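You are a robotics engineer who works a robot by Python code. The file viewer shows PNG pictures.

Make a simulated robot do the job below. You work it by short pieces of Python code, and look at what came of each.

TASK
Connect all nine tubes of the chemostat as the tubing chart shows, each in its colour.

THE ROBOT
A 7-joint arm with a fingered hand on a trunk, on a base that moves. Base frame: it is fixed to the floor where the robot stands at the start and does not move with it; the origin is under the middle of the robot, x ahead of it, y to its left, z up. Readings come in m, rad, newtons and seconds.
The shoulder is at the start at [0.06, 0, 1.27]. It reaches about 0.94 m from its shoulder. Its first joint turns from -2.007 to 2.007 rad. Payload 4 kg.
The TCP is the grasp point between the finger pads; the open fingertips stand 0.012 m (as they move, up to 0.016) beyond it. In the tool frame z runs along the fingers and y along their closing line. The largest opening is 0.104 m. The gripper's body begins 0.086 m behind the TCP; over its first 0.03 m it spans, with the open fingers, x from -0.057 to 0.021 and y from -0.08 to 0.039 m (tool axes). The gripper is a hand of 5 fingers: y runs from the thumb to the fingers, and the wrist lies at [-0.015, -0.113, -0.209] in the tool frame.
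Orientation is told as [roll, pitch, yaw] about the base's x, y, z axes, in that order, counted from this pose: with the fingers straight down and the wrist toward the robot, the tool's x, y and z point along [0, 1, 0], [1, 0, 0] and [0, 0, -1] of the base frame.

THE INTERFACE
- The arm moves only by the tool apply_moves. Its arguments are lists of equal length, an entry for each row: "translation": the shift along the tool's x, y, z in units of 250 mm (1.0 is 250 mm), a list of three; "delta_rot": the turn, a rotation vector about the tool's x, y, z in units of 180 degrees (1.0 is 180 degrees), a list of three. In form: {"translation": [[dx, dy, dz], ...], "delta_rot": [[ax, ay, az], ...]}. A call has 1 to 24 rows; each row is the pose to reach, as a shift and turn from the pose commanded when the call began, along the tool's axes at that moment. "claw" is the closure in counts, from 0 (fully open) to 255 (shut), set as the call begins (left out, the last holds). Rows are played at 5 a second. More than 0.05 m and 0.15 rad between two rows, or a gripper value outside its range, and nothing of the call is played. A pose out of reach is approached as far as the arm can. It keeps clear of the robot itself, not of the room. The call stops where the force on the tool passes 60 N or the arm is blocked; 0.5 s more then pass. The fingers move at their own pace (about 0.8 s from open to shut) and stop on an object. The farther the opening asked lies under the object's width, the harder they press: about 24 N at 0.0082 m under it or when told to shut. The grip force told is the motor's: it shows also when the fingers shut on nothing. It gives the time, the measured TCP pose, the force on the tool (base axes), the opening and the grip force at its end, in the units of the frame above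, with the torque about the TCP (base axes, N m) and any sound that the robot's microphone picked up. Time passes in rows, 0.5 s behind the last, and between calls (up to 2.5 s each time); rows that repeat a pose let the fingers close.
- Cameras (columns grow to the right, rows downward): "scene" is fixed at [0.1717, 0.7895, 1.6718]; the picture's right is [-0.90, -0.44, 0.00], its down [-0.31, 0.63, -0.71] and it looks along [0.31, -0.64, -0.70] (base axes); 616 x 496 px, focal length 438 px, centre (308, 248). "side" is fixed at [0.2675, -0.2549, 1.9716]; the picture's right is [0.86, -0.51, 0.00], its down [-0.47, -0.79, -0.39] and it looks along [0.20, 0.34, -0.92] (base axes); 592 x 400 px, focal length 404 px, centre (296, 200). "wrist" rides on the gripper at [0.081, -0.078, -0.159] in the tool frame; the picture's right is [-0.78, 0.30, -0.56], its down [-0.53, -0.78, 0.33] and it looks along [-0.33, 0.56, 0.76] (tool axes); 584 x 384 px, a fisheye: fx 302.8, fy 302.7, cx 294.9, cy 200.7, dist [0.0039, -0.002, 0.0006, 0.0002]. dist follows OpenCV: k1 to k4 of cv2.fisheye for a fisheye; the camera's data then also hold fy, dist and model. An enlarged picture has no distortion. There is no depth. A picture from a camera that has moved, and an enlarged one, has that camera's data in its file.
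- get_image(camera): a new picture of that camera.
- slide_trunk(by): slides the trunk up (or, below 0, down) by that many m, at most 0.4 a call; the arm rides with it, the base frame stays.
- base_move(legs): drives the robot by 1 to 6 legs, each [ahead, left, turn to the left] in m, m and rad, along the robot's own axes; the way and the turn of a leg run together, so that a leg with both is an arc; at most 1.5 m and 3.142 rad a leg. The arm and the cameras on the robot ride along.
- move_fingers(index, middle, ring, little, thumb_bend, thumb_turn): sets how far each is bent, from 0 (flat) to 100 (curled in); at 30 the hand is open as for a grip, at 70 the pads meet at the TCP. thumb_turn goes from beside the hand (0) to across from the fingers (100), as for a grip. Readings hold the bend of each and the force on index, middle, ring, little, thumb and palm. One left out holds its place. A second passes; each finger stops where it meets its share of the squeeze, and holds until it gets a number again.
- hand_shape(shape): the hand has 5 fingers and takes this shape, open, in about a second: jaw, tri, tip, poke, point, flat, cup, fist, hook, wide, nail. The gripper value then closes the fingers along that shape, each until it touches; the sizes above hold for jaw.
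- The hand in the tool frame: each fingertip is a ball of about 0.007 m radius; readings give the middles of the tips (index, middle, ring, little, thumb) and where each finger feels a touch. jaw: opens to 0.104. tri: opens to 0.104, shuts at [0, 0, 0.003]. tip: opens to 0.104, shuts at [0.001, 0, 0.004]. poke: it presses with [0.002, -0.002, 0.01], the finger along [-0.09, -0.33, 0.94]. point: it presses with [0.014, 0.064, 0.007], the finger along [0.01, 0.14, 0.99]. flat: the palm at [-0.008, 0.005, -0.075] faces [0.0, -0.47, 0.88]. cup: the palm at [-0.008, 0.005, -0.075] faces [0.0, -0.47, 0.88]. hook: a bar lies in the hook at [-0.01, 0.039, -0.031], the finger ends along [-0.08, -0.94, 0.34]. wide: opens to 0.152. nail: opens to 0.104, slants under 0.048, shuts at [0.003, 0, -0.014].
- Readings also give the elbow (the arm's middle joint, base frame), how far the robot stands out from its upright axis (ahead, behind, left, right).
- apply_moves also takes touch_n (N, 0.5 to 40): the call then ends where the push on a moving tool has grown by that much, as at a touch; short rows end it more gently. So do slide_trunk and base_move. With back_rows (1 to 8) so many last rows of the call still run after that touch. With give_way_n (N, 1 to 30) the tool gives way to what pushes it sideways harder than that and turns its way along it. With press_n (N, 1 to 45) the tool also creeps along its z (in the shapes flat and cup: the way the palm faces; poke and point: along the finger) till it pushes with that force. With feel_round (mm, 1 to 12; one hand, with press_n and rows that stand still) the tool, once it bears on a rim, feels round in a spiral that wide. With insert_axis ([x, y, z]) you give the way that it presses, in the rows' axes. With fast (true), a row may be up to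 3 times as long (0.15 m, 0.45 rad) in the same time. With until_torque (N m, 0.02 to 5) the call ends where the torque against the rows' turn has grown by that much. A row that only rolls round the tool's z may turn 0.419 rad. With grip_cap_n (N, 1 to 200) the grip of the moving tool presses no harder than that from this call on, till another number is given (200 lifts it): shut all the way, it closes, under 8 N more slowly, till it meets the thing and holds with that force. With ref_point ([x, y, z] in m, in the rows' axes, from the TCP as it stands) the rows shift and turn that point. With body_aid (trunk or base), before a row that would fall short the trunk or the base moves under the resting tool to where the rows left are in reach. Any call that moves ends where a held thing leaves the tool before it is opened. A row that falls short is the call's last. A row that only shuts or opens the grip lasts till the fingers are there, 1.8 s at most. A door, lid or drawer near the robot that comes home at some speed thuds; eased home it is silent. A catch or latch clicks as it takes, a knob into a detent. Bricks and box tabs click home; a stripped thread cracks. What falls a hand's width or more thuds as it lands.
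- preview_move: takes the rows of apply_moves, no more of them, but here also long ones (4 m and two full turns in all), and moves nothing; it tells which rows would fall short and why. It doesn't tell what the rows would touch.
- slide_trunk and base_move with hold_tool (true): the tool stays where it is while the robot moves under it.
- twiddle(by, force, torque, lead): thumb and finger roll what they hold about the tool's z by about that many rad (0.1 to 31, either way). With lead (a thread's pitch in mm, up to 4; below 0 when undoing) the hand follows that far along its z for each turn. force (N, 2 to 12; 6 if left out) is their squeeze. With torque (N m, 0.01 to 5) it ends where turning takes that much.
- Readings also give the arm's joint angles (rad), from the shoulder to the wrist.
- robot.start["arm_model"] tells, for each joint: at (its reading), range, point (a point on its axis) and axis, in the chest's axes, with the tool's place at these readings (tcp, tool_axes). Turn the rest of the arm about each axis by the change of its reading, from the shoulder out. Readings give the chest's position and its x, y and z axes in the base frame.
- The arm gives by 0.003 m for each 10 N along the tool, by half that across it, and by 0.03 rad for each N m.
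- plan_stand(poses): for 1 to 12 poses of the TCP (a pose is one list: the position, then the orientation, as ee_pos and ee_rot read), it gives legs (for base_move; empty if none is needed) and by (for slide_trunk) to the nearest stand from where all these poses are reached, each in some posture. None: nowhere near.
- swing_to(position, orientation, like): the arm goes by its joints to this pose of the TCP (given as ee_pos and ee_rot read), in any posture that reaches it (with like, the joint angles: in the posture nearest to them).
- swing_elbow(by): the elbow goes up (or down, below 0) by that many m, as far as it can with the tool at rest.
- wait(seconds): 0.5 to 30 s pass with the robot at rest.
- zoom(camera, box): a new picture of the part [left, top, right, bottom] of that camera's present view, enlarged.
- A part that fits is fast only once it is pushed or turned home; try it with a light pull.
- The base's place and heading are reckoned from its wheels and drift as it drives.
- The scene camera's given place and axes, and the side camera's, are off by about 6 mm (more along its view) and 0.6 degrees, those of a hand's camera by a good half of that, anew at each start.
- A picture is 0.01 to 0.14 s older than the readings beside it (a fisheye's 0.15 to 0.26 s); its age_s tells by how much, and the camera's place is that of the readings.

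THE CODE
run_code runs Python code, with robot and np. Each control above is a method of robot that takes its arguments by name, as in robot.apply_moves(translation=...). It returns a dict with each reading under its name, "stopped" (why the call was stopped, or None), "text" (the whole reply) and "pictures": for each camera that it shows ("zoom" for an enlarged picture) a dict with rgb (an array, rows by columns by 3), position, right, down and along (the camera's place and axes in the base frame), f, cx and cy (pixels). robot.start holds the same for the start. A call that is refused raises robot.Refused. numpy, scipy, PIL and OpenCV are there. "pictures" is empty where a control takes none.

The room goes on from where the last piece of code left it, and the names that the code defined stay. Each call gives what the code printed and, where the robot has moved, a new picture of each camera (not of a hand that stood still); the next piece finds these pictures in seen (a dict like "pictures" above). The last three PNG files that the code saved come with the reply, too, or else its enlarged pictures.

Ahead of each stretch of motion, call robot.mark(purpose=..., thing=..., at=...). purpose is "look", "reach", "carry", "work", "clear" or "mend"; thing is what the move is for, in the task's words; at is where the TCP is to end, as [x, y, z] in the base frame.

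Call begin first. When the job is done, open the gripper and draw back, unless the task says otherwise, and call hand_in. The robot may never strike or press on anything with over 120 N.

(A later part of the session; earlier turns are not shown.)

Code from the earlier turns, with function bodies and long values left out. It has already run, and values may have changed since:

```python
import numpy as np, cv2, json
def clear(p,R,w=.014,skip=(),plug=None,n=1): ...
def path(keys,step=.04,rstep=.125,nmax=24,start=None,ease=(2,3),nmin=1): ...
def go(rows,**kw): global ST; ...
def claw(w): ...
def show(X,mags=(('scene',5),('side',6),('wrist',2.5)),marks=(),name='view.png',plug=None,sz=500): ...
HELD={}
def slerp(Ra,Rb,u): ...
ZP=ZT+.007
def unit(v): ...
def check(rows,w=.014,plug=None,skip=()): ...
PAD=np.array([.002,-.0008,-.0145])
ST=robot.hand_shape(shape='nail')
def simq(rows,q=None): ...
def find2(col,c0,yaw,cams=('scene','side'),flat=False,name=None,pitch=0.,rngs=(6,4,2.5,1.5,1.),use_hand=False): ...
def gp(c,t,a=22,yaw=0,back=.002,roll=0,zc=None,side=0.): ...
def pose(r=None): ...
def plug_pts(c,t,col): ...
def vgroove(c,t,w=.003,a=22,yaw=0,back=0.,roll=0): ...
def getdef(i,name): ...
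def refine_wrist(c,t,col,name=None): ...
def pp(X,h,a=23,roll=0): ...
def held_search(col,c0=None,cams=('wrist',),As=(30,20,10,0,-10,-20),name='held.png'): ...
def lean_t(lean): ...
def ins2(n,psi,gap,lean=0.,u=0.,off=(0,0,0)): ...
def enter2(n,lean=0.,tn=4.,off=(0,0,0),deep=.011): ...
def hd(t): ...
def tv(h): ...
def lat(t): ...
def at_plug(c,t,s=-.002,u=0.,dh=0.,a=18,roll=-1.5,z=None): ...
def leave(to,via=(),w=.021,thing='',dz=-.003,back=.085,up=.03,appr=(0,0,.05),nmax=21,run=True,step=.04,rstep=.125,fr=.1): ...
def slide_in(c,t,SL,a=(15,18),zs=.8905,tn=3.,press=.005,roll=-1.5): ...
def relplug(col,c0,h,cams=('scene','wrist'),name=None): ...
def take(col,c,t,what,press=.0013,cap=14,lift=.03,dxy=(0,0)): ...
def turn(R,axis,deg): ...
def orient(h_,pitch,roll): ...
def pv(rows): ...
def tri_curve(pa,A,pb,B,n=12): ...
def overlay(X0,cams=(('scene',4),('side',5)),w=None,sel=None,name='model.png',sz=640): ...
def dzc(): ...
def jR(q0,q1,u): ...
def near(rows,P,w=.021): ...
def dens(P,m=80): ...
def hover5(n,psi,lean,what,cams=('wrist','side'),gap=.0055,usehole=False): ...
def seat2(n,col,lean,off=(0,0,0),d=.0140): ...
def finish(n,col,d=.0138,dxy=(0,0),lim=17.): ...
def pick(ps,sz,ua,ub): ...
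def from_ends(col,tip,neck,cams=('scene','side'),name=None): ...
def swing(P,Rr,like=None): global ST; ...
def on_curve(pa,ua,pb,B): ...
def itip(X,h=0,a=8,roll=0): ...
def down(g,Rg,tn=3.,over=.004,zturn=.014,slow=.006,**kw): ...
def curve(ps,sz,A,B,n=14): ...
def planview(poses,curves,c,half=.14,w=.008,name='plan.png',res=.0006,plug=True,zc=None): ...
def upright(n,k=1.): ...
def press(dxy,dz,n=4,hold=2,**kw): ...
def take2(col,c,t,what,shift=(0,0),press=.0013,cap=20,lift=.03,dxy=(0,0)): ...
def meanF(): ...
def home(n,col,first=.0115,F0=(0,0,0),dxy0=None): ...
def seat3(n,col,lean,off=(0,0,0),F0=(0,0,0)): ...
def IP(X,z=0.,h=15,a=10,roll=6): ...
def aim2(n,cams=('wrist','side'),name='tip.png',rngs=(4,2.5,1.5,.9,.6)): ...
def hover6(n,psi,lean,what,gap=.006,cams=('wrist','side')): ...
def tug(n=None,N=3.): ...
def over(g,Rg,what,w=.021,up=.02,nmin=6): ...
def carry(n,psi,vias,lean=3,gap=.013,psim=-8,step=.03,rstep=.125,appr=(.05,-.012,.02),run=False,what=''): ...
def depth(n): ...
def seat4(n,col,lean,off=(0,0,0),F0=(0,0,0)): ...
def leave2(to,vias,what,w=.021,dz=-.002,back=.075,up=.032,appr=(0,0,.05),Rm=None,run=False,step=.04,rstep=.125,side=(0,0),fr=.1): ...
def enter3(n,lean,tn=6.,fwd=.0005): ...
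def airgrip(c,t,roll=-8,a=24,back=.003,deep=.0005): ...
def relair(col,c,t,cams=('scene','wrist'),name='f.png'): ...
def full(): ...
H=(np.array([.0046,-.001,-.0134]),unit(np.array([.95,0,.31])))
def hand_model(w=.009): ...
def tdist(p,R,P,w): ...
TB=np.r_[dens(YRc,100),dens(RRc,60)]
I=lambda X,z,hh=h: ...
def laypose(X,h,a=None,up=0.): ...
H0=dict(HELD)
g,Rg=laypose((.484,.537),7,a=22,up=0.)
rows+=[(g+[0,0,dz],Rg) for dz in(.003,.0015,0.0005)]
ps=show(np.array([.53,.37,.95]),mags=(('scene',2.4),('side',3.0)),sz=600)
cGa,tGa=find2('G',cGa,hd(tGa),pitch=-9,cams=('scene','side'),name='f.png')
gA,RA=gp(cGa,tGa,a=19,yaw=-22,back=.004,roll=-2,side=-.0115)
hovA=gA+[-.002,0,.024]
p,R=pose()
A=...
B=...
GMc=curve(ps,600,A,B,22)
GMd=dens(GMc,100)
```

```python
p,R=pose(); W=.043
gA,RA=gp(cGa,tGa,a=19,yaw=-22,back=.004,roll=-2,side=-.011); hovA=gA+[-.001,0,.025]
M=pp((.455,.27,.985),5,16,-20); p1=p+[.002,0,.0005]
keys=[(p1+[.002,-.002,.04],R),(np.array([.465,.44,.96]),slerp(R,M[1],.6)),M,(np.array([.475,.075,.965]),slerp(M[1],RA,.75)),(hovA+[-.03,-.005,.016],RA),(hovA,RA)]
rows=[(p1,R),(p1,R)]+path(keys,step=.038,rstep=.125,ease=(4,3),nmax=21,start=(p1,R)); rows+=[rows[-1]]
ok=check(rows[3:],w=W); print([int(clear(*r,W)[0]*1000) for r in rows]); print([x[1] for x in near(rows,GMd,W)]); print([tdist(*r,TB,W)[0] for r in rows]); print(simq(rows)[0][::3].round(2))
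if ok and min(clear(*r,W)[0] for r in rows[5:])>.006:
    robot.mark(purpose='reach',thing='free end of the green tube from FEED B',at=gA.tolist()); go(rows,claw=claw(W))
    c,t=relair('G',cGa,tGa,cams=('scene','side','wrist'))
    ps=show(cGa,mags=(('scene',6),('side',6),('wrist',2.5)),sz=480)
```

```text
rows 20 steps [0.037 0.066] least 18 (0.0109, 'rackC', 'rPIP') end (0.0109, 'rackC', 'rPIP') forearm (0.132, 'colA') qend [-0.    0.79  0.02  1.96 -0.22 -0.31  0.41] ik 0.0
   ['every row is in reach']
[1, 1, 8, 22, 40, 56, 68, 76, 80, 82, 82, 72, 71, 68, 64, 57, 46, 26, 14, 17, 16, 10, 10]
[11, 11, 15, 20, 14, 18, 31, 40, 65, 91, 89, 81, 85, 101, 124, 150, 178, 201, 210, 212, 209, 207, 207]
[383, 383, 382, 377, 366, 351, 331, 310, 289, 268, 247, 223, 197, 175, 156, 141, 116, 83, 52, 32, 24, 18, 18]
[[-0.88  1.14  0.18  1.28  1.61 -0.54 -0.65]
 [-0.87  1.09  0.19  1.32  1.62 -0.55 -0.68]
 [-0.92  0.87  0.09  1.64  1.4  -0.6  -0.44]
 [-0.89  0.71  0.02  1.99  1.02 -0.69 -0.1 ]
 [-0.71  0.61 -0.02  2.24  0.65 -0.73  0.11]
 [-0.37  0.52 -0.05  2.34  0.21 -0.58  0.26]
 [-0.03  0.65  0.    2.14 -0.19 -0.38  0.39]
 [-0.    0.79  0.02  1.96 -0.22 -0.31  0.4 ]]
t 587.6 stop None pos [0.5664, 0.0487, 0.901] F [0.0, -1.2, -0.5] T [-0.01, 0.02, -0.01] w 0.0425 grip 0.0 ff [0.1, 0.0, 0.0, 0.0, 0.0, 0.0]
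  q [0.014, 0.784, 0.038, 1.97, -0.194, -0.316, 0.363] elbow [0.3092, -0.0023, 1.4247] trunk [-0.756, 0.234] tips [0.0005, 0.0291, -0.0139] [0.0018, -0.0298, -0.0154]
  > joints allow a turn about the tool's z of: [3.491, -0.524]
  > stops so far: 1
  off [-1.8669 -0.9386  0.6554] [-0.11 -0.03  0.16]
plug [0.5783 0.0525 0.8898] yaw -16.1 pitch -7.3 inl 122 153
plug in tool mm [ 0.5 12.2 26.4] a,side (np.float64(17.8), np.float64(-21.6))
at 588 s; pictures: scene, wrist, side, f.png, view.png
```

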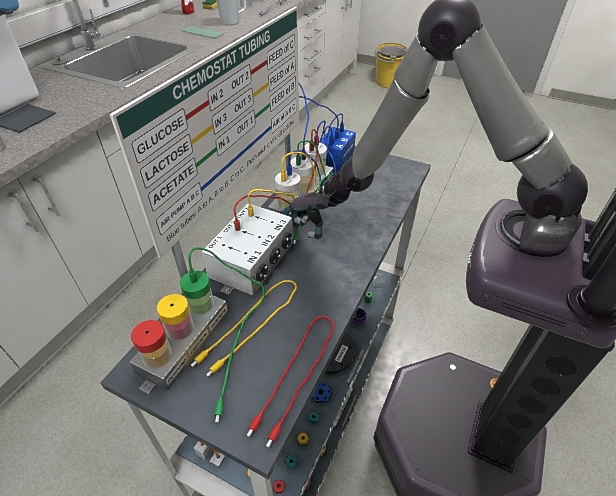

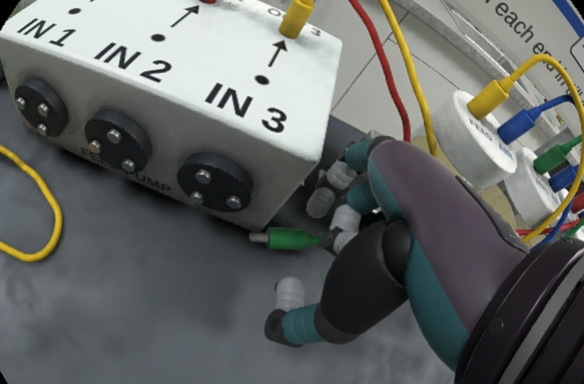

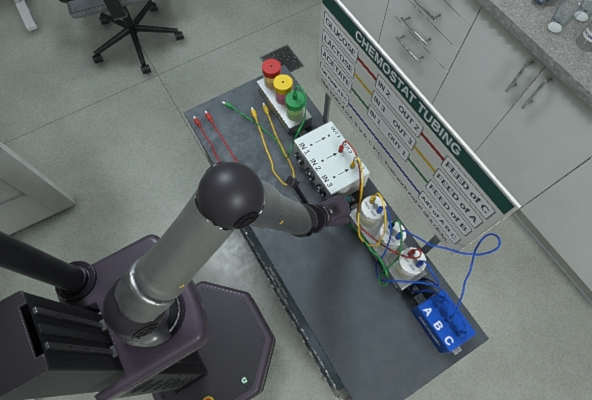

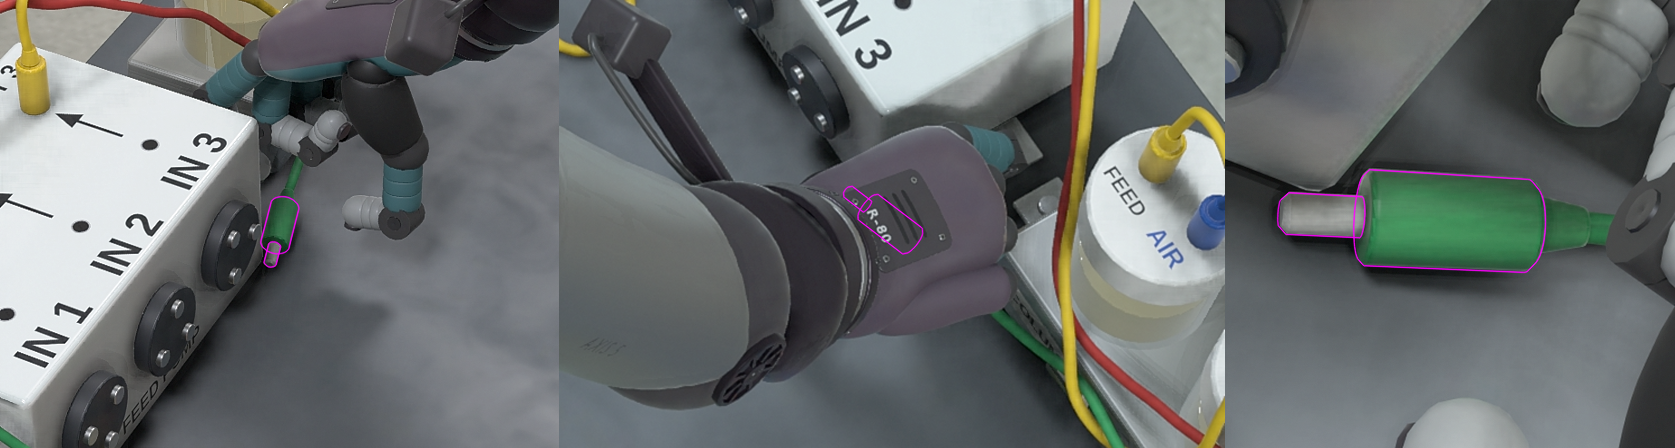

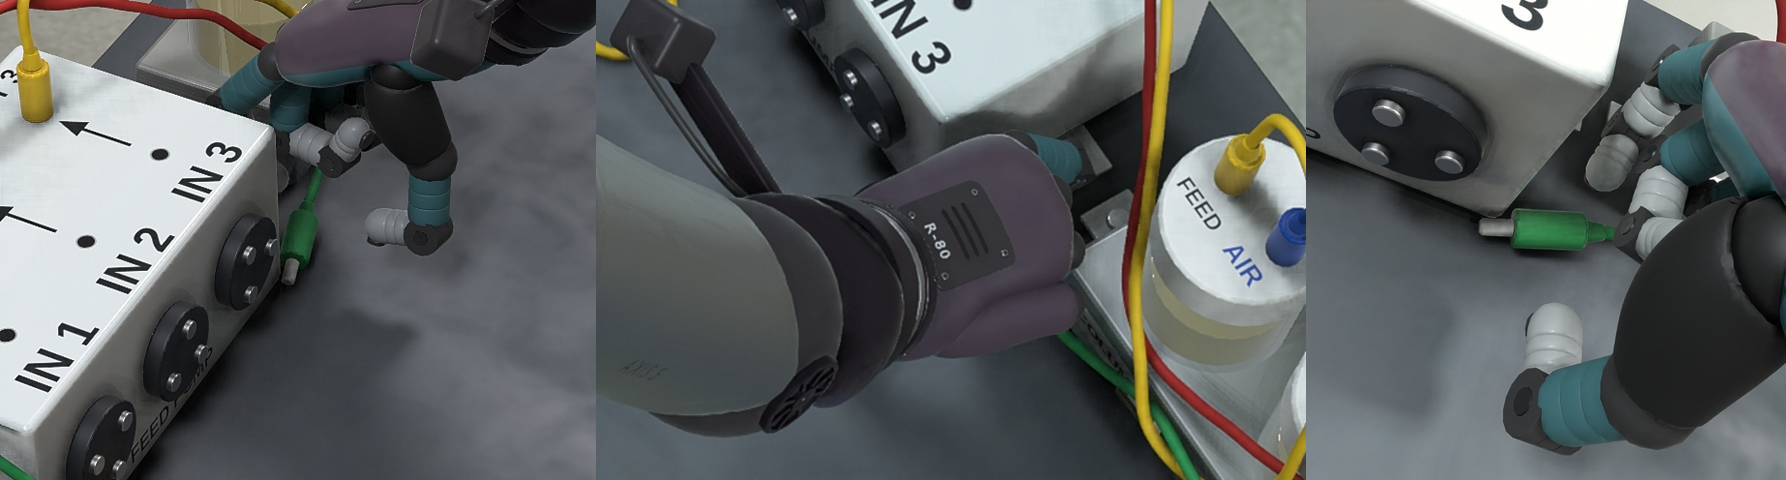

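```python
cGa,tGa=c,t
gA,RA=gp(cGa,tGa,a=19,yaw=-21,back=.004,roll=-1.5,side=-.0098,zc=ZP); print(gA,clear(gA,RA,W,n=3))
robot.mark(purpose='reach',thing='free end of the green tube from FEED B',at=gA.tolist()); down(gA,RA,tn=2.5,over=.002)
print((pose()[0]-gA)*1000)
ps=show(cGa,mags=(('scene',6),('wrist',3.5)),sz=560)
```

```text
[0.5695 0.0503 0.873 ] [(-0.0009, 'table', 'ttip'), (0.004, 'rackC', 'rMCP'), (0.0152, 'colA', 'palm')]
t 589.9 stop stopped in row 9: the force on the tool changed by as much as was asked; the commanded pose now lies on the row's line, as far along as the tool got pos [0.5704, 0.0521, 0.8741] F [0.0, 0.6, -0.7] T [0.01, 0.01, -0.01] w 0.0425 grip 0.1 ff [0.0, 0.1, 0.0, 0.0, 0.1, 0.1]
  q [0.038, 0.862, 0.059, 1.929, -0.215, -0.342, 0.363] elbow [0.3267, -0.0078, 1.4016] trunk [-0.755, 0.235] tips [0.0005, 0.0291, -0.0139] [0.0014, -0.028, -0.0153]
  > joints allow a turn about the tool's z of: [3.491, -0.524]
  > stops so far: 1
  > stopped in row 9: the force on the tool changed by as much as was asked; the commanded pose now lies on the row's line, as far along as the tool got
  off [0.6314 1.4616 3.291 ] [-0.18  0.24 -0.16]
[0.9288 1.0237 1.7844]
at 590 s; pictures: scene, wrist, side, view.png
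```

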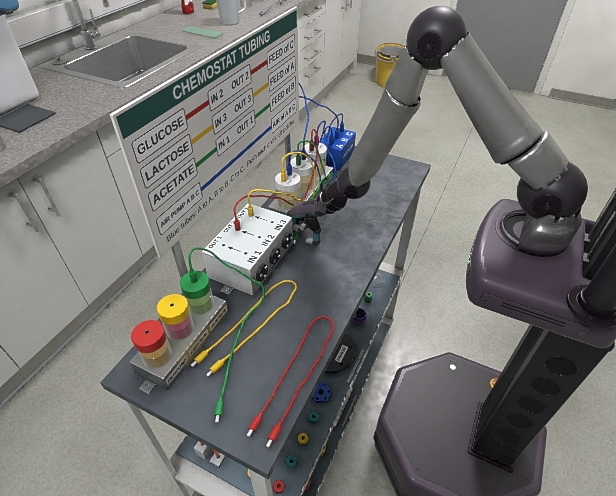

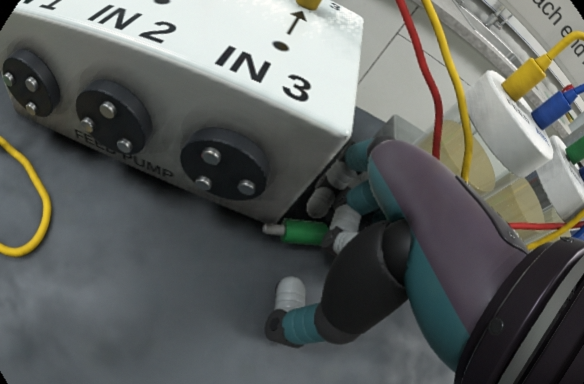

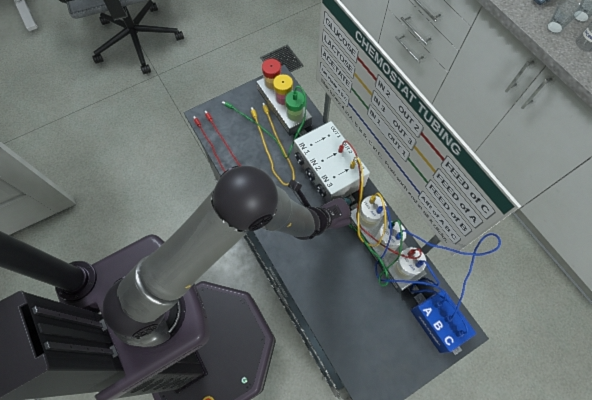

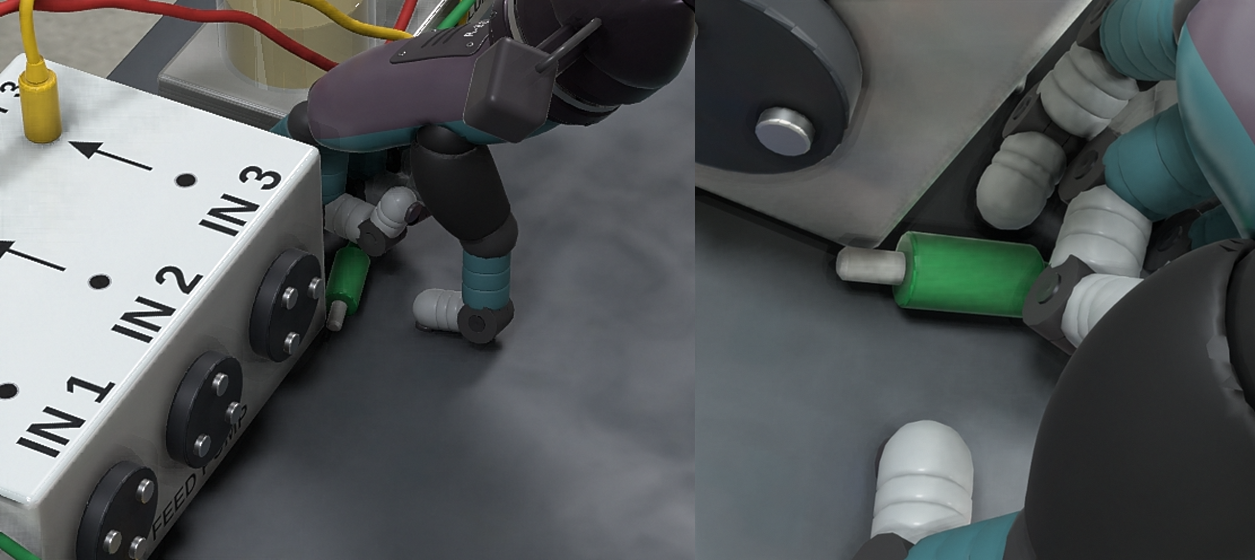

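```python
p,R=pose(); gE,RE=pp((.541,.038,ZP),-17,21,-1.5); gE[2]=p[2]+.0003; print(gE,p)
rows=[]
for u in(.06,.18,.36,.56,.76,.92,1,1):
    q=p+(gE-p)*u; q[1]=p[1]+(gE[1]-p[1])*u**1.4; rows.append((q,slerp(R,RE,u**1.5)))
print([[(round(x[0]*1000),x[1]) for x in clear(*r,.022,n=3)] for r in rows])
robot.mark(purpose='reach',thing='free end of the green tube from FEED B: draw it out of the corner and pinch it',at=gE.tolist()); go(rows,claw=claw(.022))
p,R=pose(); c0=p+R@PAD+.003*R[:,1]+.003*tv(-33); c0[2]=.889
c,t=relair('G',c0,unit(tv(-33)+[0,0,-.08]),cams=('scene','wrist'))
```

```text
[0.5411 0.0415 0.8751] [0.5704 0.0513 0.8748]
[[(1, 'table'), (5, 'rackC'), (13, 'pump')], [(1, 'table'), (7, 'rackC'), (14, 'pump')], [(1, 'table'), (10, 'rackC'), (14, 'pump')], [(1, 'table'), (12, 'rackC'), (14, 'pump')], [(1, 'table'), (14, 'pump'), (14, 'rackC')], [(1, 'table'), (13, 'pump'), (14, 'rackC')], [(1, 'table'), (13, 'pump'), (14, 'rackC')], [(1, 'table'), (13, 'pump'), (14, 'rackC')]]
t 592.3 stop None pos [0.5431, 0.0413, 0.8771] F [-0.4, -0.1, 0.7] T [-0.04, -0.01, 0.03] w 0.0218 grip 0.1 ff [0.1, 0.0, 0.0, 0.1, 0.1, 0.0]
  q [0.841, 1.152, 0.799, 1.869, -1.112, -0.005, 0.387] elbow [0.2714, -0.2363, 1.3205] trunk [-0.755, 0.235] tips [0.0023, 0.0175, -0.0131] [0.002, -0.0197, -0.0152]
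  > joints allow a turn about the tool's z of: [3.84, -3.142]
  > stops so far: 1
  off [ 1.8909 -0.6598  1.0422] [ 0.08 -0.28 -0.  ]
plug [0.5464 0.0403 0.8885] yaw -36.3 pitch -0.2 inl 108 120
plug in tool mm [1.  4.6 2.4] a,side (np.float64(20.6), np.float64(-19.3))
at 592 s; pictures: scene, wrist, side, f.png
```

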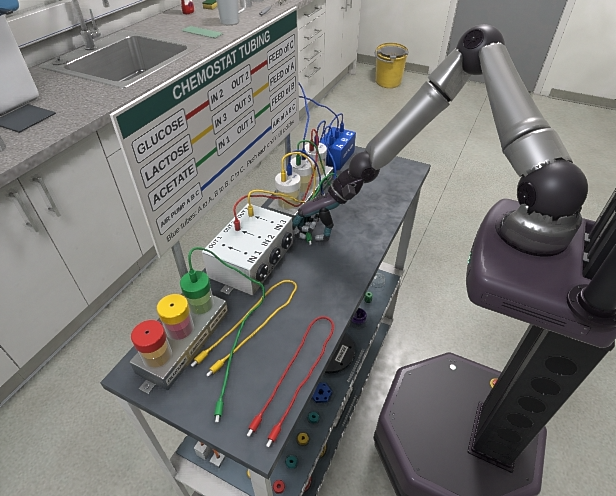

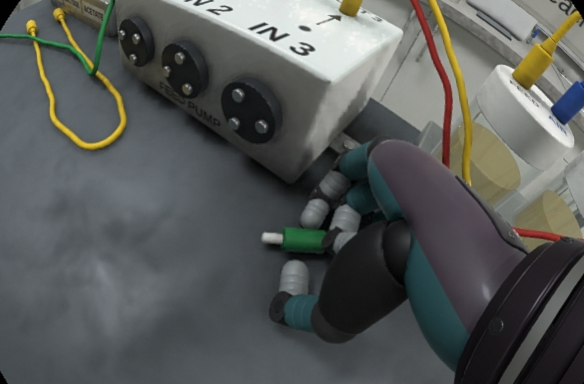

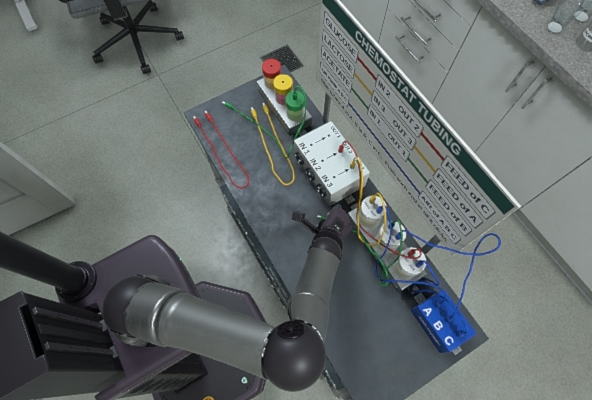

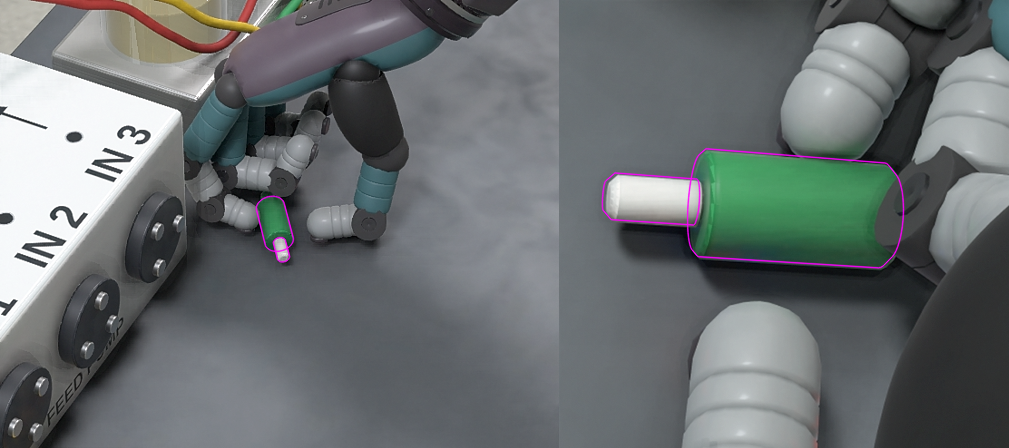

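```python
cGa,tGa=c,t; p,R=pose()
q=p+.002*R[:,1]-.0018*unit(np.r_[R[:2,0],0]); q[2]=.8728
print(clear(q,R,.022,n=3))
rows=[(p+(q-p)*u,R) for u in(.4,.75,1,1)]
go(rows)
p,R=pose(); c,t=relair('G',cGa,tGa,cams=('scene','wrist'))
```

```text
[(-0.0012, 'table', 'ttip'), (0.0097, 'rackC', 'lMCP'), (0.0116, 'colA', 'lMCP')]
t 593.7 stop None pos [0.5434, 0.0415, 0.8738] F [-2.8, -0.1, 5.9] T [-0.07, 0.06, 0.0] w 0.0222 grip 0.1 ff [0.0, 0.0, 0.1, 0.0, 5.5, 0.1]
  q [0.843, 1.166, 0.81, 1.857, -1.114, 0.014, 0.382] elbow [0.2728, -0.24, 1.312] trunk [-0.755, 0.235] tips [0.0023, 0.0175, -0.0131] [0.0032, -0.0186, -0.0146]
  > touch: [-, -, -, -, [-0.0004, -0.0208, -0.0064]]
  > joints allow a turn about the tool's z of: [3.84, -1.396]
  > stops so far: 1
  off [-1.4058  2.0152  1.0098] [0.02 0.33 0.01]
plug [0.5481 0.0405 0.8897] yaw -35.8 pitch 4.4 inl 104 115
plug in tool mm [ 2.   4.9 -0.5] a,side (np.float64(15.9), np.float64(-18.6))
at 594 s; pictures: scene, wrist, side, f.png
```

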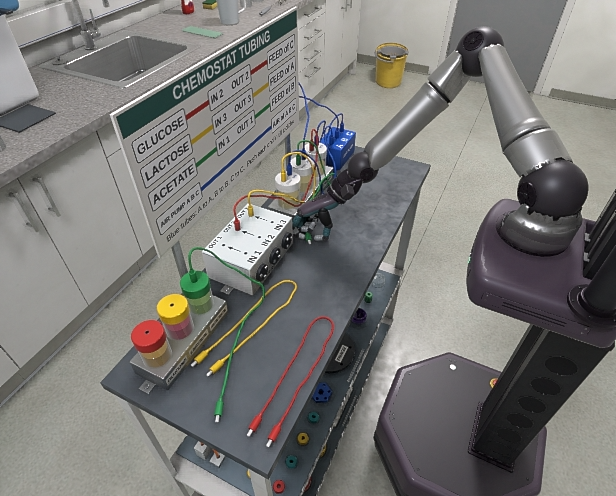

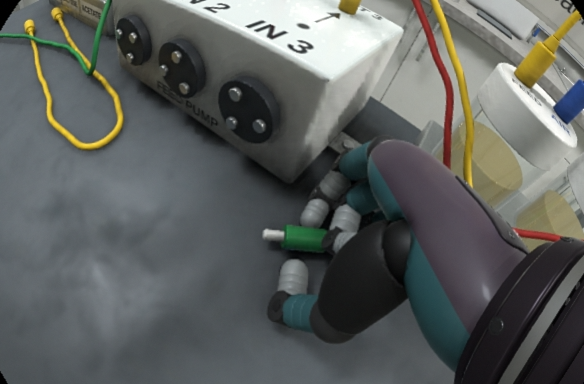

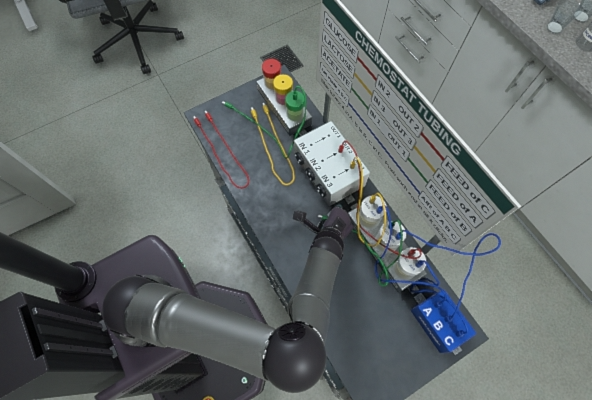

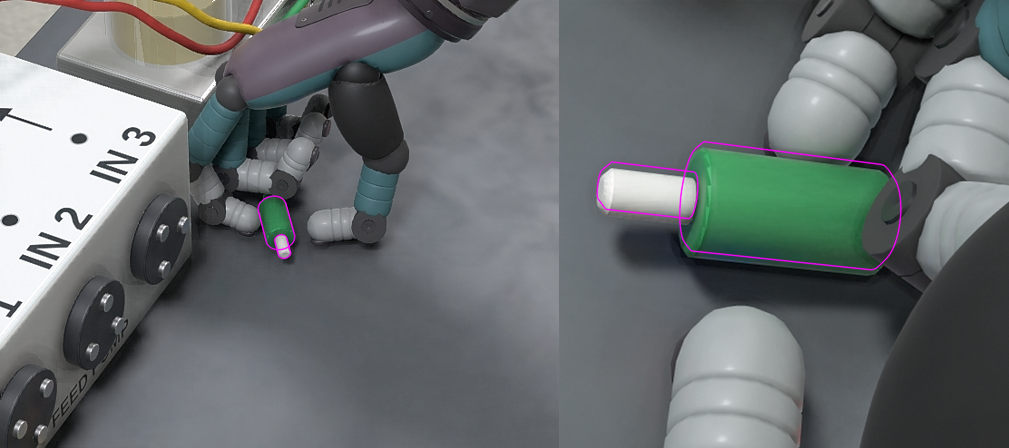

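```python
take2('G',c,unit(np.r_[t[:2],0]),'free end of the green tube from FEED B',press=-.0002,cap=20,lift=.03,dxy=(-.014,.004))
```

```text
t 596.0 stop None pos [0.5439, 0.0409, 0.8724] F [0.4, 1.0, 2.2] T [0.01, 0.0, -0.02] w 0.0069 grip 19.2 ff [18.2, 0.1, 0.0, 0.0, 18.2, 0.0]
  q [0.841, 1.164, 0.805, 1.859, -1.114, 0.007, 0.382] elbow [0.2728, -0.24, 1.312] trunk [-0.755, 0.235] tips [0.0041, 0.0104, -0.0134] [0.003, -0.0114, -0.0165]
  > mean force: [0.2, 0.2, 2.28]
  > touch: [[0.0031, 0.0057, -0.0147], -, -, -, [0.0052, -0.0074, -0.0142]]
  > joints allow a turn about the tool's z of: [3.84, -1.396]
  > stops so far: 1
  off [-0.0134 -0.1234 -1.7164] [ 0.01 -0.14  0.06]
t 597.6 stop None pos [0.5298, 0.0441, 0.9018] F [0.4, -0.3, 0.3] T [-0.02, 0.03, 0.01] w 0.0065 grip 8.9 ff [9.8, 0.1, 0.0, 0.0, 9.6, 0.1]
  q [0.876, 1.08, 0.843, 1.936, -1.084, 0.017, 0.398] elbow [0.2555, -0.237, 1.3401] trunk [-0.755, 0.235] tips [0.005, 0.0104, -0.0136] [0.0031, -0.0126, -0.016]
  > touch: [[0.0032, 0.0063, -0.013], -, -, -, [0.0039, -0.0082, -0.0151]]
  > joints allow a turn about the tool's z of: [3.84, -3.316]
  > stops so far: 1
  off [-0.578  -0.5225 -1.0626] [-0.11  0.05 -0.01]
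held [  4.4  -2.2 -16.7] a,side (np.float64(34.9), np.float64(-3.7)) pinch at 0.9 miss [-1.3  1.4  2. ] inl 37 57 shift [[-0.0, -0.0]] | world tip [0.5192 0.0641 0.9131] tilt [-19.5  52.1]
at 598 s; pictures: scene, wrist, side, held.png
```

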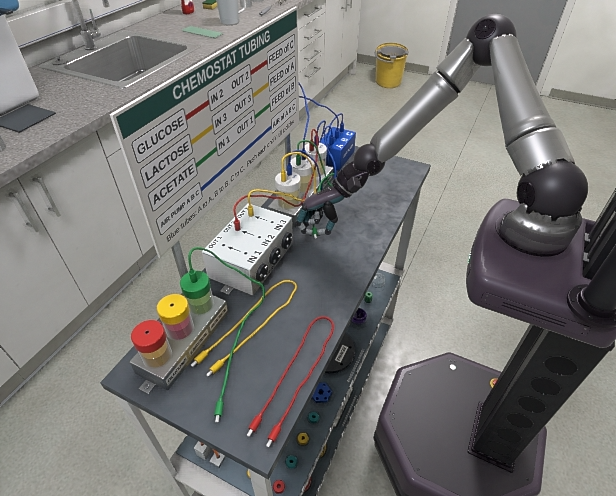

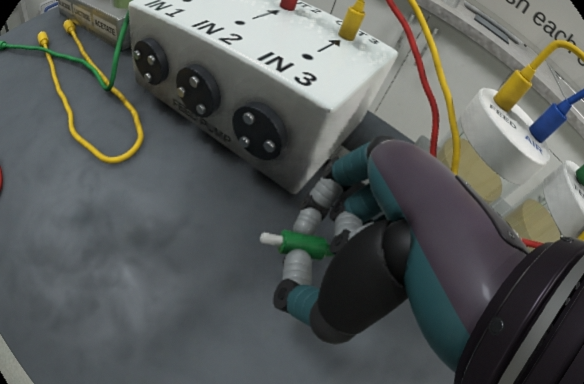

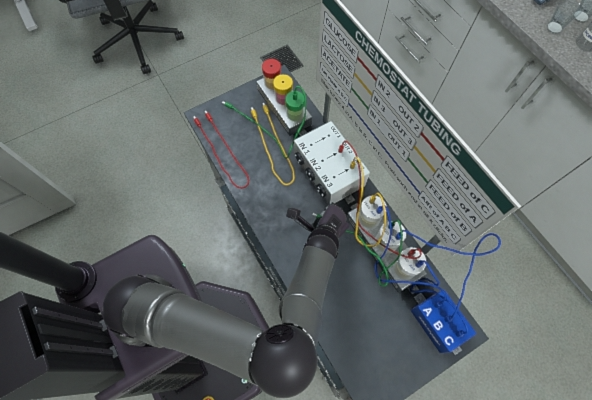

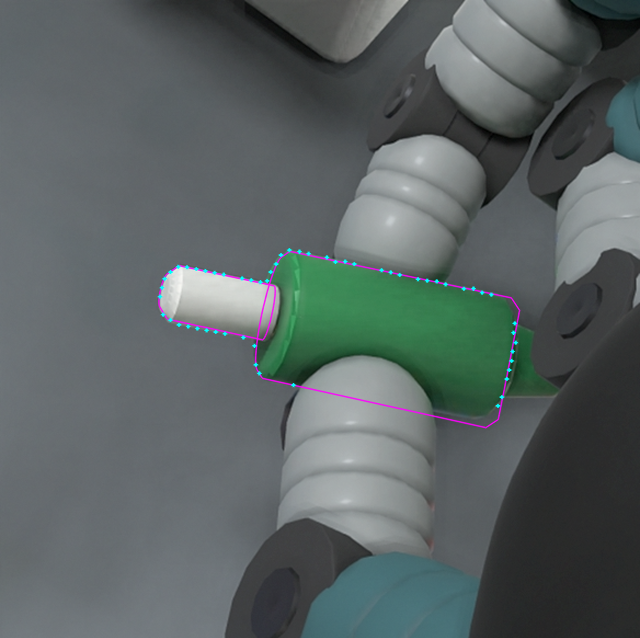

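```python
held_search('G',name='held.png',As=(22,14,6,-2))
rows=carry('OUT1',-14,[((.515,.075,.94),.25),((.51,.14,1.0),.75),((.56,.21,1.025),1.1)],lean=10,gap=.012,psim=-20,appr=(.05,-.0,.012),run=False)
print(np.array([r[0] for r in rows]).round(3)); print([x[1] for x in near(rows,GMd,.008)]); print([tdist(*r,TB,.008)[0] for r in rows])
ps=show(np.array([.60,-.09,.97]),mags=(('scene',5.5),('side',4.6)),sz=560)
```

```text
held [  3.7  -0.9 -14.3] a,side (np.float64(11.3), np.float64(-15.2)) pinch at 0.2 miss [0. 0. 0.] inl 62 73 shift [[0.0, 0.0]] | world tip [0.5156 0.0627 0.9205] tilt [-30.6  47.6]
rows 21 steps [0.029 0.121] least 1 (0.0051, 'pump', 'iPIP') end (0.012, 'pump', 'ptip') forearm (0.083, 'pump') qend [-0.5   0.96 -0.15  1.74  0.02 -0.99 -1.02] ik 0.0001
   ['every row is in reach']
[[ 0.82  1.01  0.77  1.96 -1.07 -0.05  0.41]
 [ 0.3   0.69  0.29  2.14 -0.64 -0.46  0.14]
 [-0.09  0.59  0.06  2.27 -0.21 -0.7  -0.31]
 [-0.38  0.61 -0.03  2.32  0.09 -0.94 -0.68]
 [-0.58  0.71 -0.08  2.22  0.26 -1.12 -1.  ]
 [-0.59  0.84 -0.13  1.96  0.16 -1.08 -1.08]
 [-0.51  0.95 -0.15  1.76  0.04 -1.   -1.03]]
[9, 5, 9, 17, 26, 36, 44, 50, 56, 60, 63, 63, 56, 40, 28, 25, 21, 16, 13, 12, 12]
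[[0.528 0.047 0.906]
 [0.525 0.054 0.913]
 [0.522 0.063 0.925]
 [0.519 0.073 0.935]
 [0.516 0.083 0.946]
 [0.514 0.092 0.956]
 [0.513 0.102 0.965]
 [0.512 0.112 0.974]
 [0.513 0.123 0.984]
 [0.515 0.136 0.992]
 [0.52  0.15  1.001]
 [0.529 0.167 1.009]
 [0.545 0.187 1.017]
 [0.566 0.206 1.021]
 [0.592 0.22  1.022]
 [0.62  0.227 1.02 ]
 [0.649 0.23  1.015]
 [0.67  0.228 1.011]
 [0.684 0.225 1.008]
 [0.691 0.224 1.006]
 [0.691 0.224 1.006]]
[206, 198, 187, 177, 167, 159, 151, 144, 138, 131, 123, 112, 96, 80, 59, 37, 21, 22, 24, 25, 25]
[32, 43, 57, 69, 83, 99, 114, 128, 142, 148, 152, 156, 154, 146, 133, 116, 99, 87, 81, 78, 78]
at 598 s; pictures: scene, wrist, side, held.png, view.png
```

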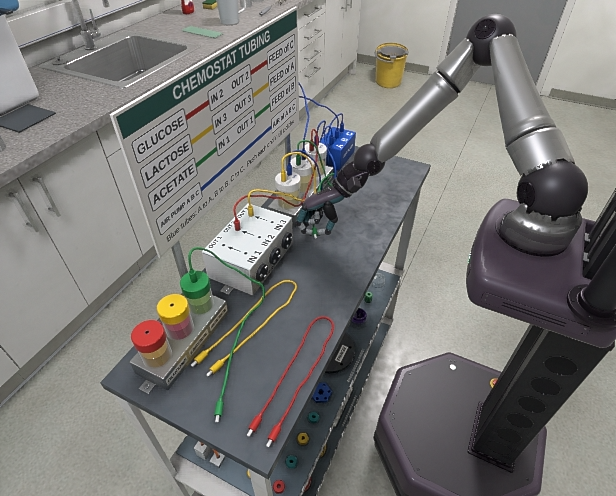

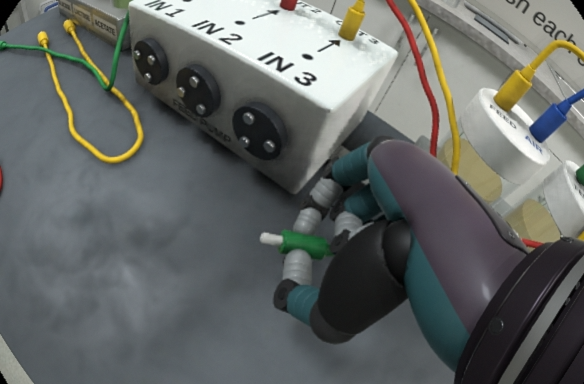

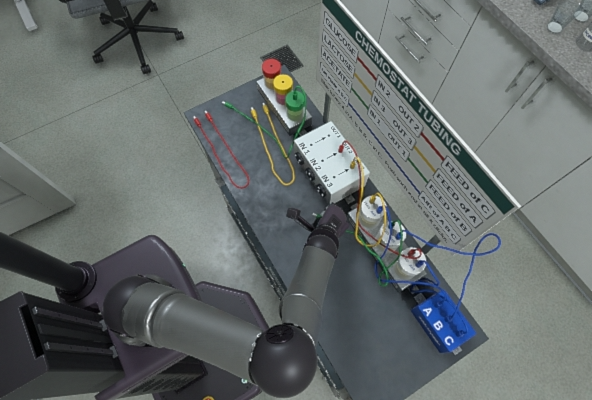

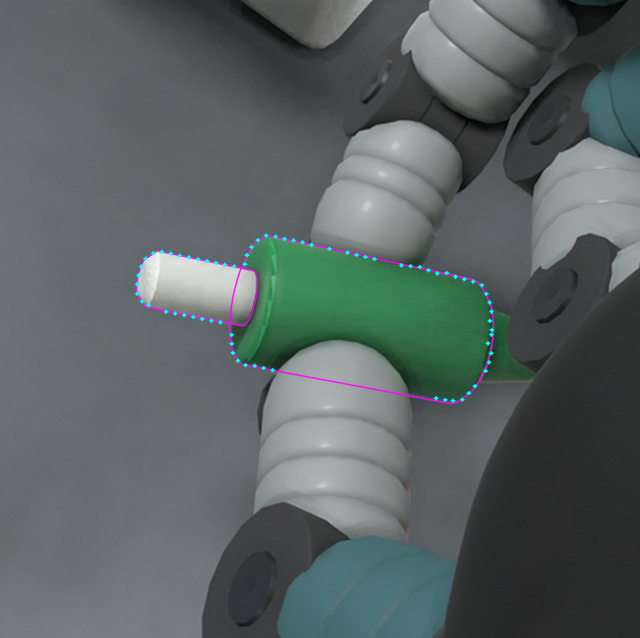

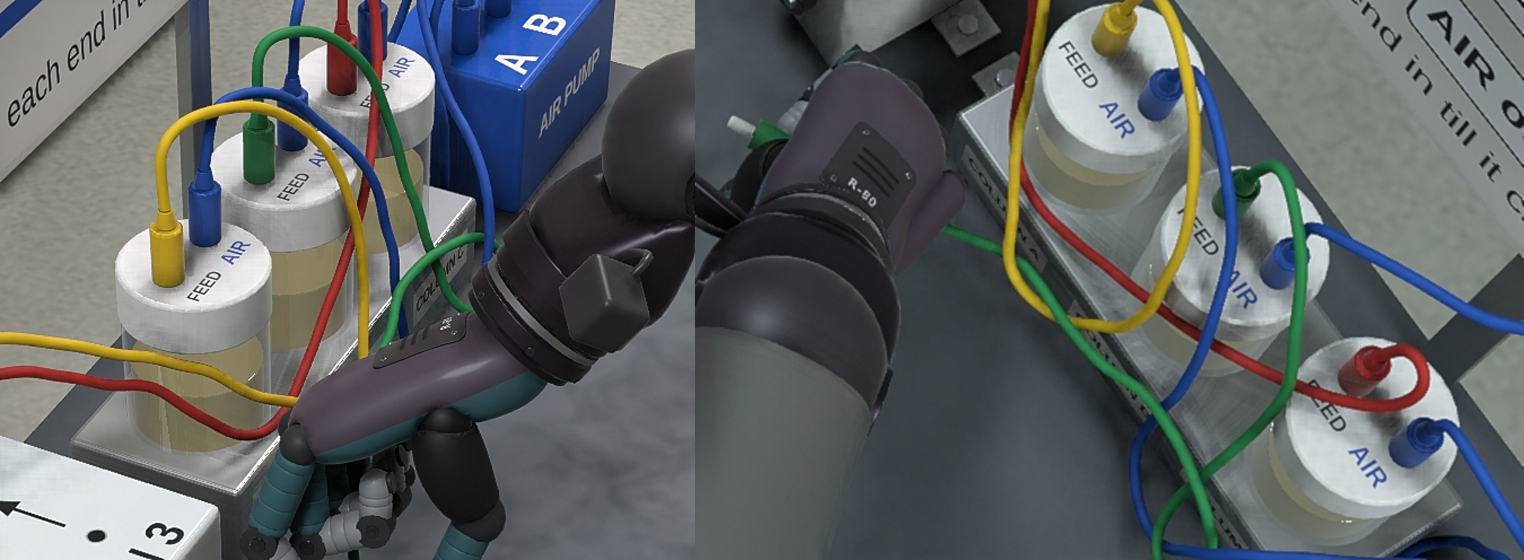

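```python
p,R=pose(); pl=(HELD['c'],HELD['t'])
Hs=dict(HELD); HELD.update(t=unit(np.array([np.cos(np.radians(14)),0,np.sin(np.radians(14))]))); hF,RF=ins2('OUT1',-16,.012,8); Rm=ins2('OUT1',-35,.012,14)[1]; HELD.update(Hs)
keys=[(np.array([.507,.06,.93]),slerp(R,Rm,.15)),(np.array([.505,.11,.97]),slerp(R,Rm,.42)),(np.array([.52,.165,1.0]),slerp(R,Rm,.68))]
rows=path(keys,step=.018,rstep=.10,ease=(2,2))
ok=check(rows,w=.008,plug=pl); print(simq(rows)[0][::2].round(2)); print([int(clear(*r,.008,plug=pl)[0]*1000) for r in rows])
if ok:
    robot.mark(purpose='carry',thing='green tube end from FEED B to OUT 1',at=hF.tolist()); go(rows+[rows[-1]])
    if ST['width']>.004: held_search('G',name='held.png',As=(30,22,14,6,-2))
    ps=show(np.array([.60,-.05,.98]),mags=(('scene',4.2),('side',3.6)),sz=600)
```

```text
rows 13 steps [0.015 0.096] least 1 (0.0091, 'pump', 'iPIP') end (0.0554, 'pump', 'iDIP') forearm (0.135, 'colA') qend [-0.87  0.56 -0.43  2.18  0.32 -0.47 -0.69] ik 0.0001
   ['every row is in reach']
[[ 0.84  1.03  0.8   1.95 -1.08 -0.03  0.41]
 [ 0.55  0.78  0.51  2.06 -0.91 -0.24  0.37]
 [ 0.23  0.62  0.26  2.15 -0.63 -0.35  0.16]
 [-0.1   0.54  0.05  2.2  -0.35 -0.4  -0.08]
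 [-0.43  0.51 -0.16  2.21 -0.06 -0.43 -0.33]
 [-0.73  0.53 -0.35  2.19  0.2  -0.45 -0.58]
 [-0.87  0.56 -0.43  2.18  0.32 -0.47 -0.69]]
[10, 9, 13, 20, 29, 36, 42, 45, 48, 50, 52, 54, 55]
t 601.5 stop None pos [0.5211, 0.168, 1.0003] F [0.1, -1.2, -0.4] T [0.03, 0.03, -0.03] w 0.0065 grip 9.7 ff [8.9, 0.0, 0.1, 0.0, 9.4, 0.0]
  q [-0.871, 0.56, -0.433, 2.176, 0.319, -0.471, -0.691] elbow [0.1789, 0.1408, 1.4717] trunk [-0.755, 0.235] tips [0.0034, 0.0088, -0.0129] [0.0039, -0.013, -0.0148]
  > touch: [[0.0027, 0.0047, -0.0122], -, -, -, [0.0041, -0.0073, -0.0147]]
  > joints allow a turn about the tool's z of: [6.109, -3.84]
  > stops so far: 1
  off [1.3149 2.5403 0.2933] [ 0.06 -0.12  0.  ]
held [  3.8  -1.7 -13.6] a,side (np.float64(-1.0), np.float64(-1.1)) pinch at -0.1 miss [ 0.   0.7 -0.4] inl 50 60 shift [[-0.0, 0.0]] | world tip [0.4983 0.1892 0.9948] tilt [-30.4  35.9]
at 602 s; pictures: scene, wrist, side, held.png, view.png
```

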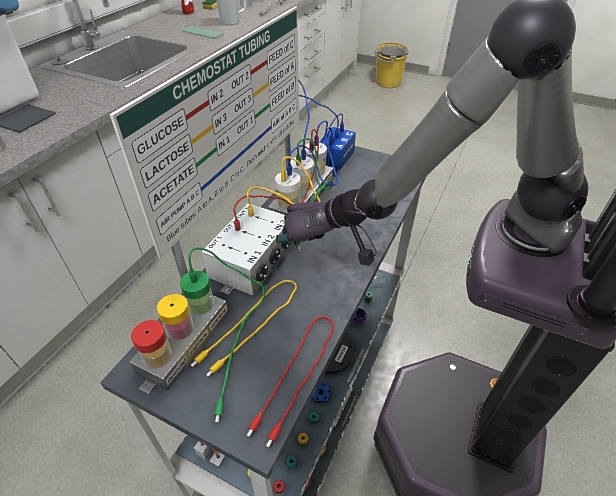

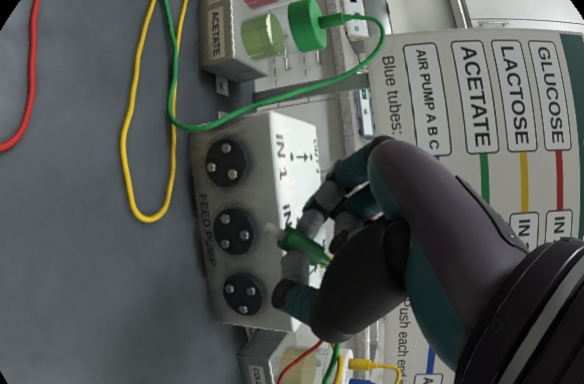

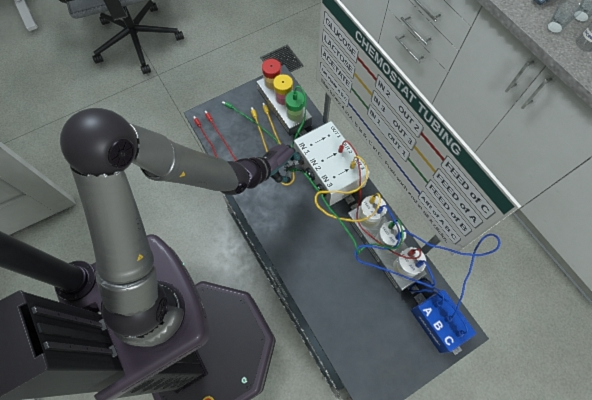

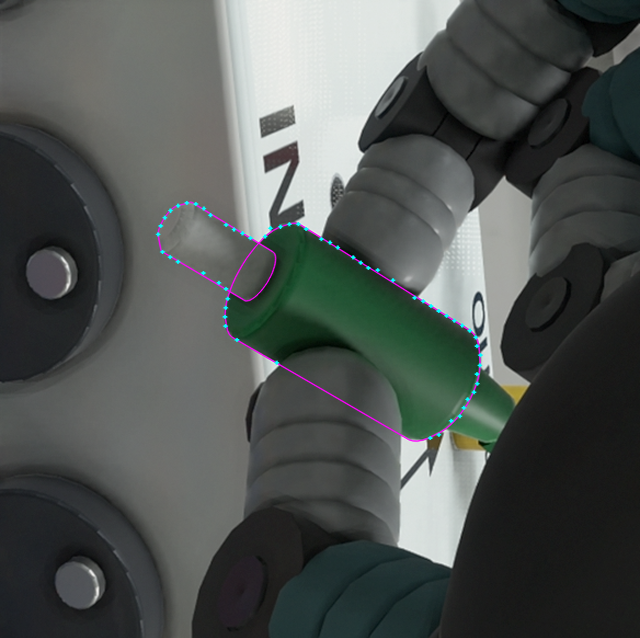

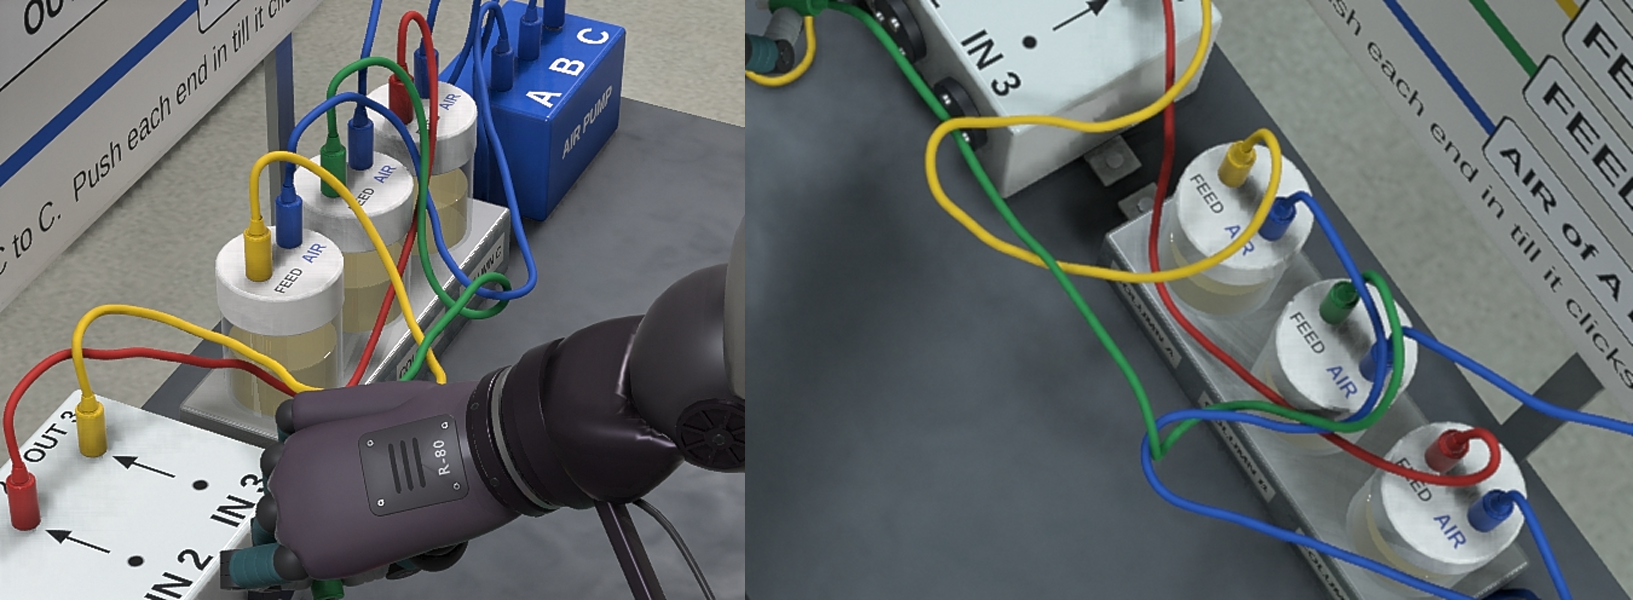

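```python
p,R=pose(); pl=(HELD['c'],HELD['t'])
Hs=dict(HELD); HELD.update(t=unit(np.array([np.cos(np.radians(8)),0,np.sin(np.radians(8))])))
hF,RF=ins2('OUT1',-12,.016,10); R1=ins2('OUT1',-15,.012,22)[1]; R2=ins2('OUT1',12,.012,14)[1]; HELD.update(Hs)
keys=[(np.array([.54,.21,1.025]),slerp(R,R1,.75)),(np.array([.60,.245,1.035]),R2),(np.array([.665,.24,1.025]),slerp(R2,RF,.45)),(hF,RF)]
rows=path(keys,step=.02,rstep=.10,ease=(2,2)); rows+=[rows[-1]]
ok=check(rows,w=.008,plug=pl); print(simq(rows)[0][::2].round(2)); print([int(clear(*r,.008,plug=pl)[0]*1000) for r in rows]); print([x[1] for x in near(rows,GMd,.008)])
if ok and min(clear(*r,.008,plug=pl)[0] for r in rows)>.005:
    robot.mark(purpose='carry',thing='green tube end from FEED B to OUT 1',at=hF.tolist()); go(rows,touch_n=6)
    if ST['width']>.004: aim2('OUT1')
    ps=show(np.array([.61,.03,.98]),mags=(('scene',3.2),('side',2.9)),sz=600)
```

```text
rows 19 steps [0.02  0.098] least 17 (0.0168, 'pump', 'ptip') end (0.0168, 'pump', 'ptip') forearm (0.095, 'pump') qend [-0.68  0.95 -0.42  1.73 -0.15 -0.85 -0.95] ik 0.0001
   ['every row is in reach']
[[-0.88  0.56 -0.43  2.17  0.31 -0.48 -0.7 ]
 [-0.88  0.58 -0.43  2.18  0.21 -0.56 -0.75]
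 [-0.86  0.6  -0.42  2.17  0.06 -0.66 -0.8 ]
 [-0.81  0.62 -0.41  2.15 -0.12 -0.76 -0.82]
 [-0.73  0.66 -0.4   2.11 -0.35 -0.87 -0.82]
 [-0.64  0.72 -0.4   2.02 -0.59 -0.98 -0.8 ]
 [-0.59  0.81 -0.4   1.89 -0.67 -1.02 -0.79]
 [-0.62  0.87 -0.4   1.8  -0.47 -0.93 -0.84]
 [-0.67  0.94 -0.42  1.75 -0.21 -0.86 -0.93]
 [-0.68  0.95 -0.42  1.73 -0.15 -0.85 -0.95]]
[55, 57, 58, 60, 61, 61, 60, 57, 52, 47, 42, 40, 38, 34, 29, 23, 18, 16, 16]
[102, 100, 97, 94, 90, 87, 84, 80, 77, 72, 65, 51, 38, 27, 16, 18, 20, 21, 21]
t 610.9 stop None pos [0.6905, 0.2253, 1.0103] F [0.2, 0.1, 0.3] T [0.04, -0.02, 0.0] w 0.0066 grip 8.9 ff [9.2, 0.0, 0.1, 0.0, 9.6, 0.1]
  q [-0.675, 0.942, -0.419, 1.745, -0.155, -0.857, -0.953] elbow [0.281, 0.1776, 1.3792] trunk [-0.755, 0.235] tips [0.0029, 0.0098, -0.013] [0.0032, -0.0135, -0.0156]
  > touch: [[0.003, 0.0052, -0.0138], -, -, -, [0.0026, -0.0072, -0.0152]]
  > joints allow a turn about the tool's z of: [6.283, -4.014]
  > stops so far: 1
  off [-0.2838 -2.1612 -0.3686] [ 0.19  0.13 -0.2 ]
held [  2.9  -1.  -13.2] a,side (np.float64(-2.3), np.float64(2.0)) pinch at 0.6 miss [-0.  -0.  -0.9] inl 64 69 shift [[-0.0, 0.0]] | world tip [0.669  0.2292 0.9885] tilt [-19.1   6.3]
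all views: moved [ 0.2 -0.1 -0.2] points [73, 36] inl 96 109 shift [[0.3, 0.0], [-0.0, 0.1]]
a,side (np.float64(-2.0), np.float64(2.2)) tip to port mm [  3.4  -0.3 -17.4] tilt [-18.8   6.4]
at 611 s; pictures: scene, wrist, side, tip.png, view.png
```

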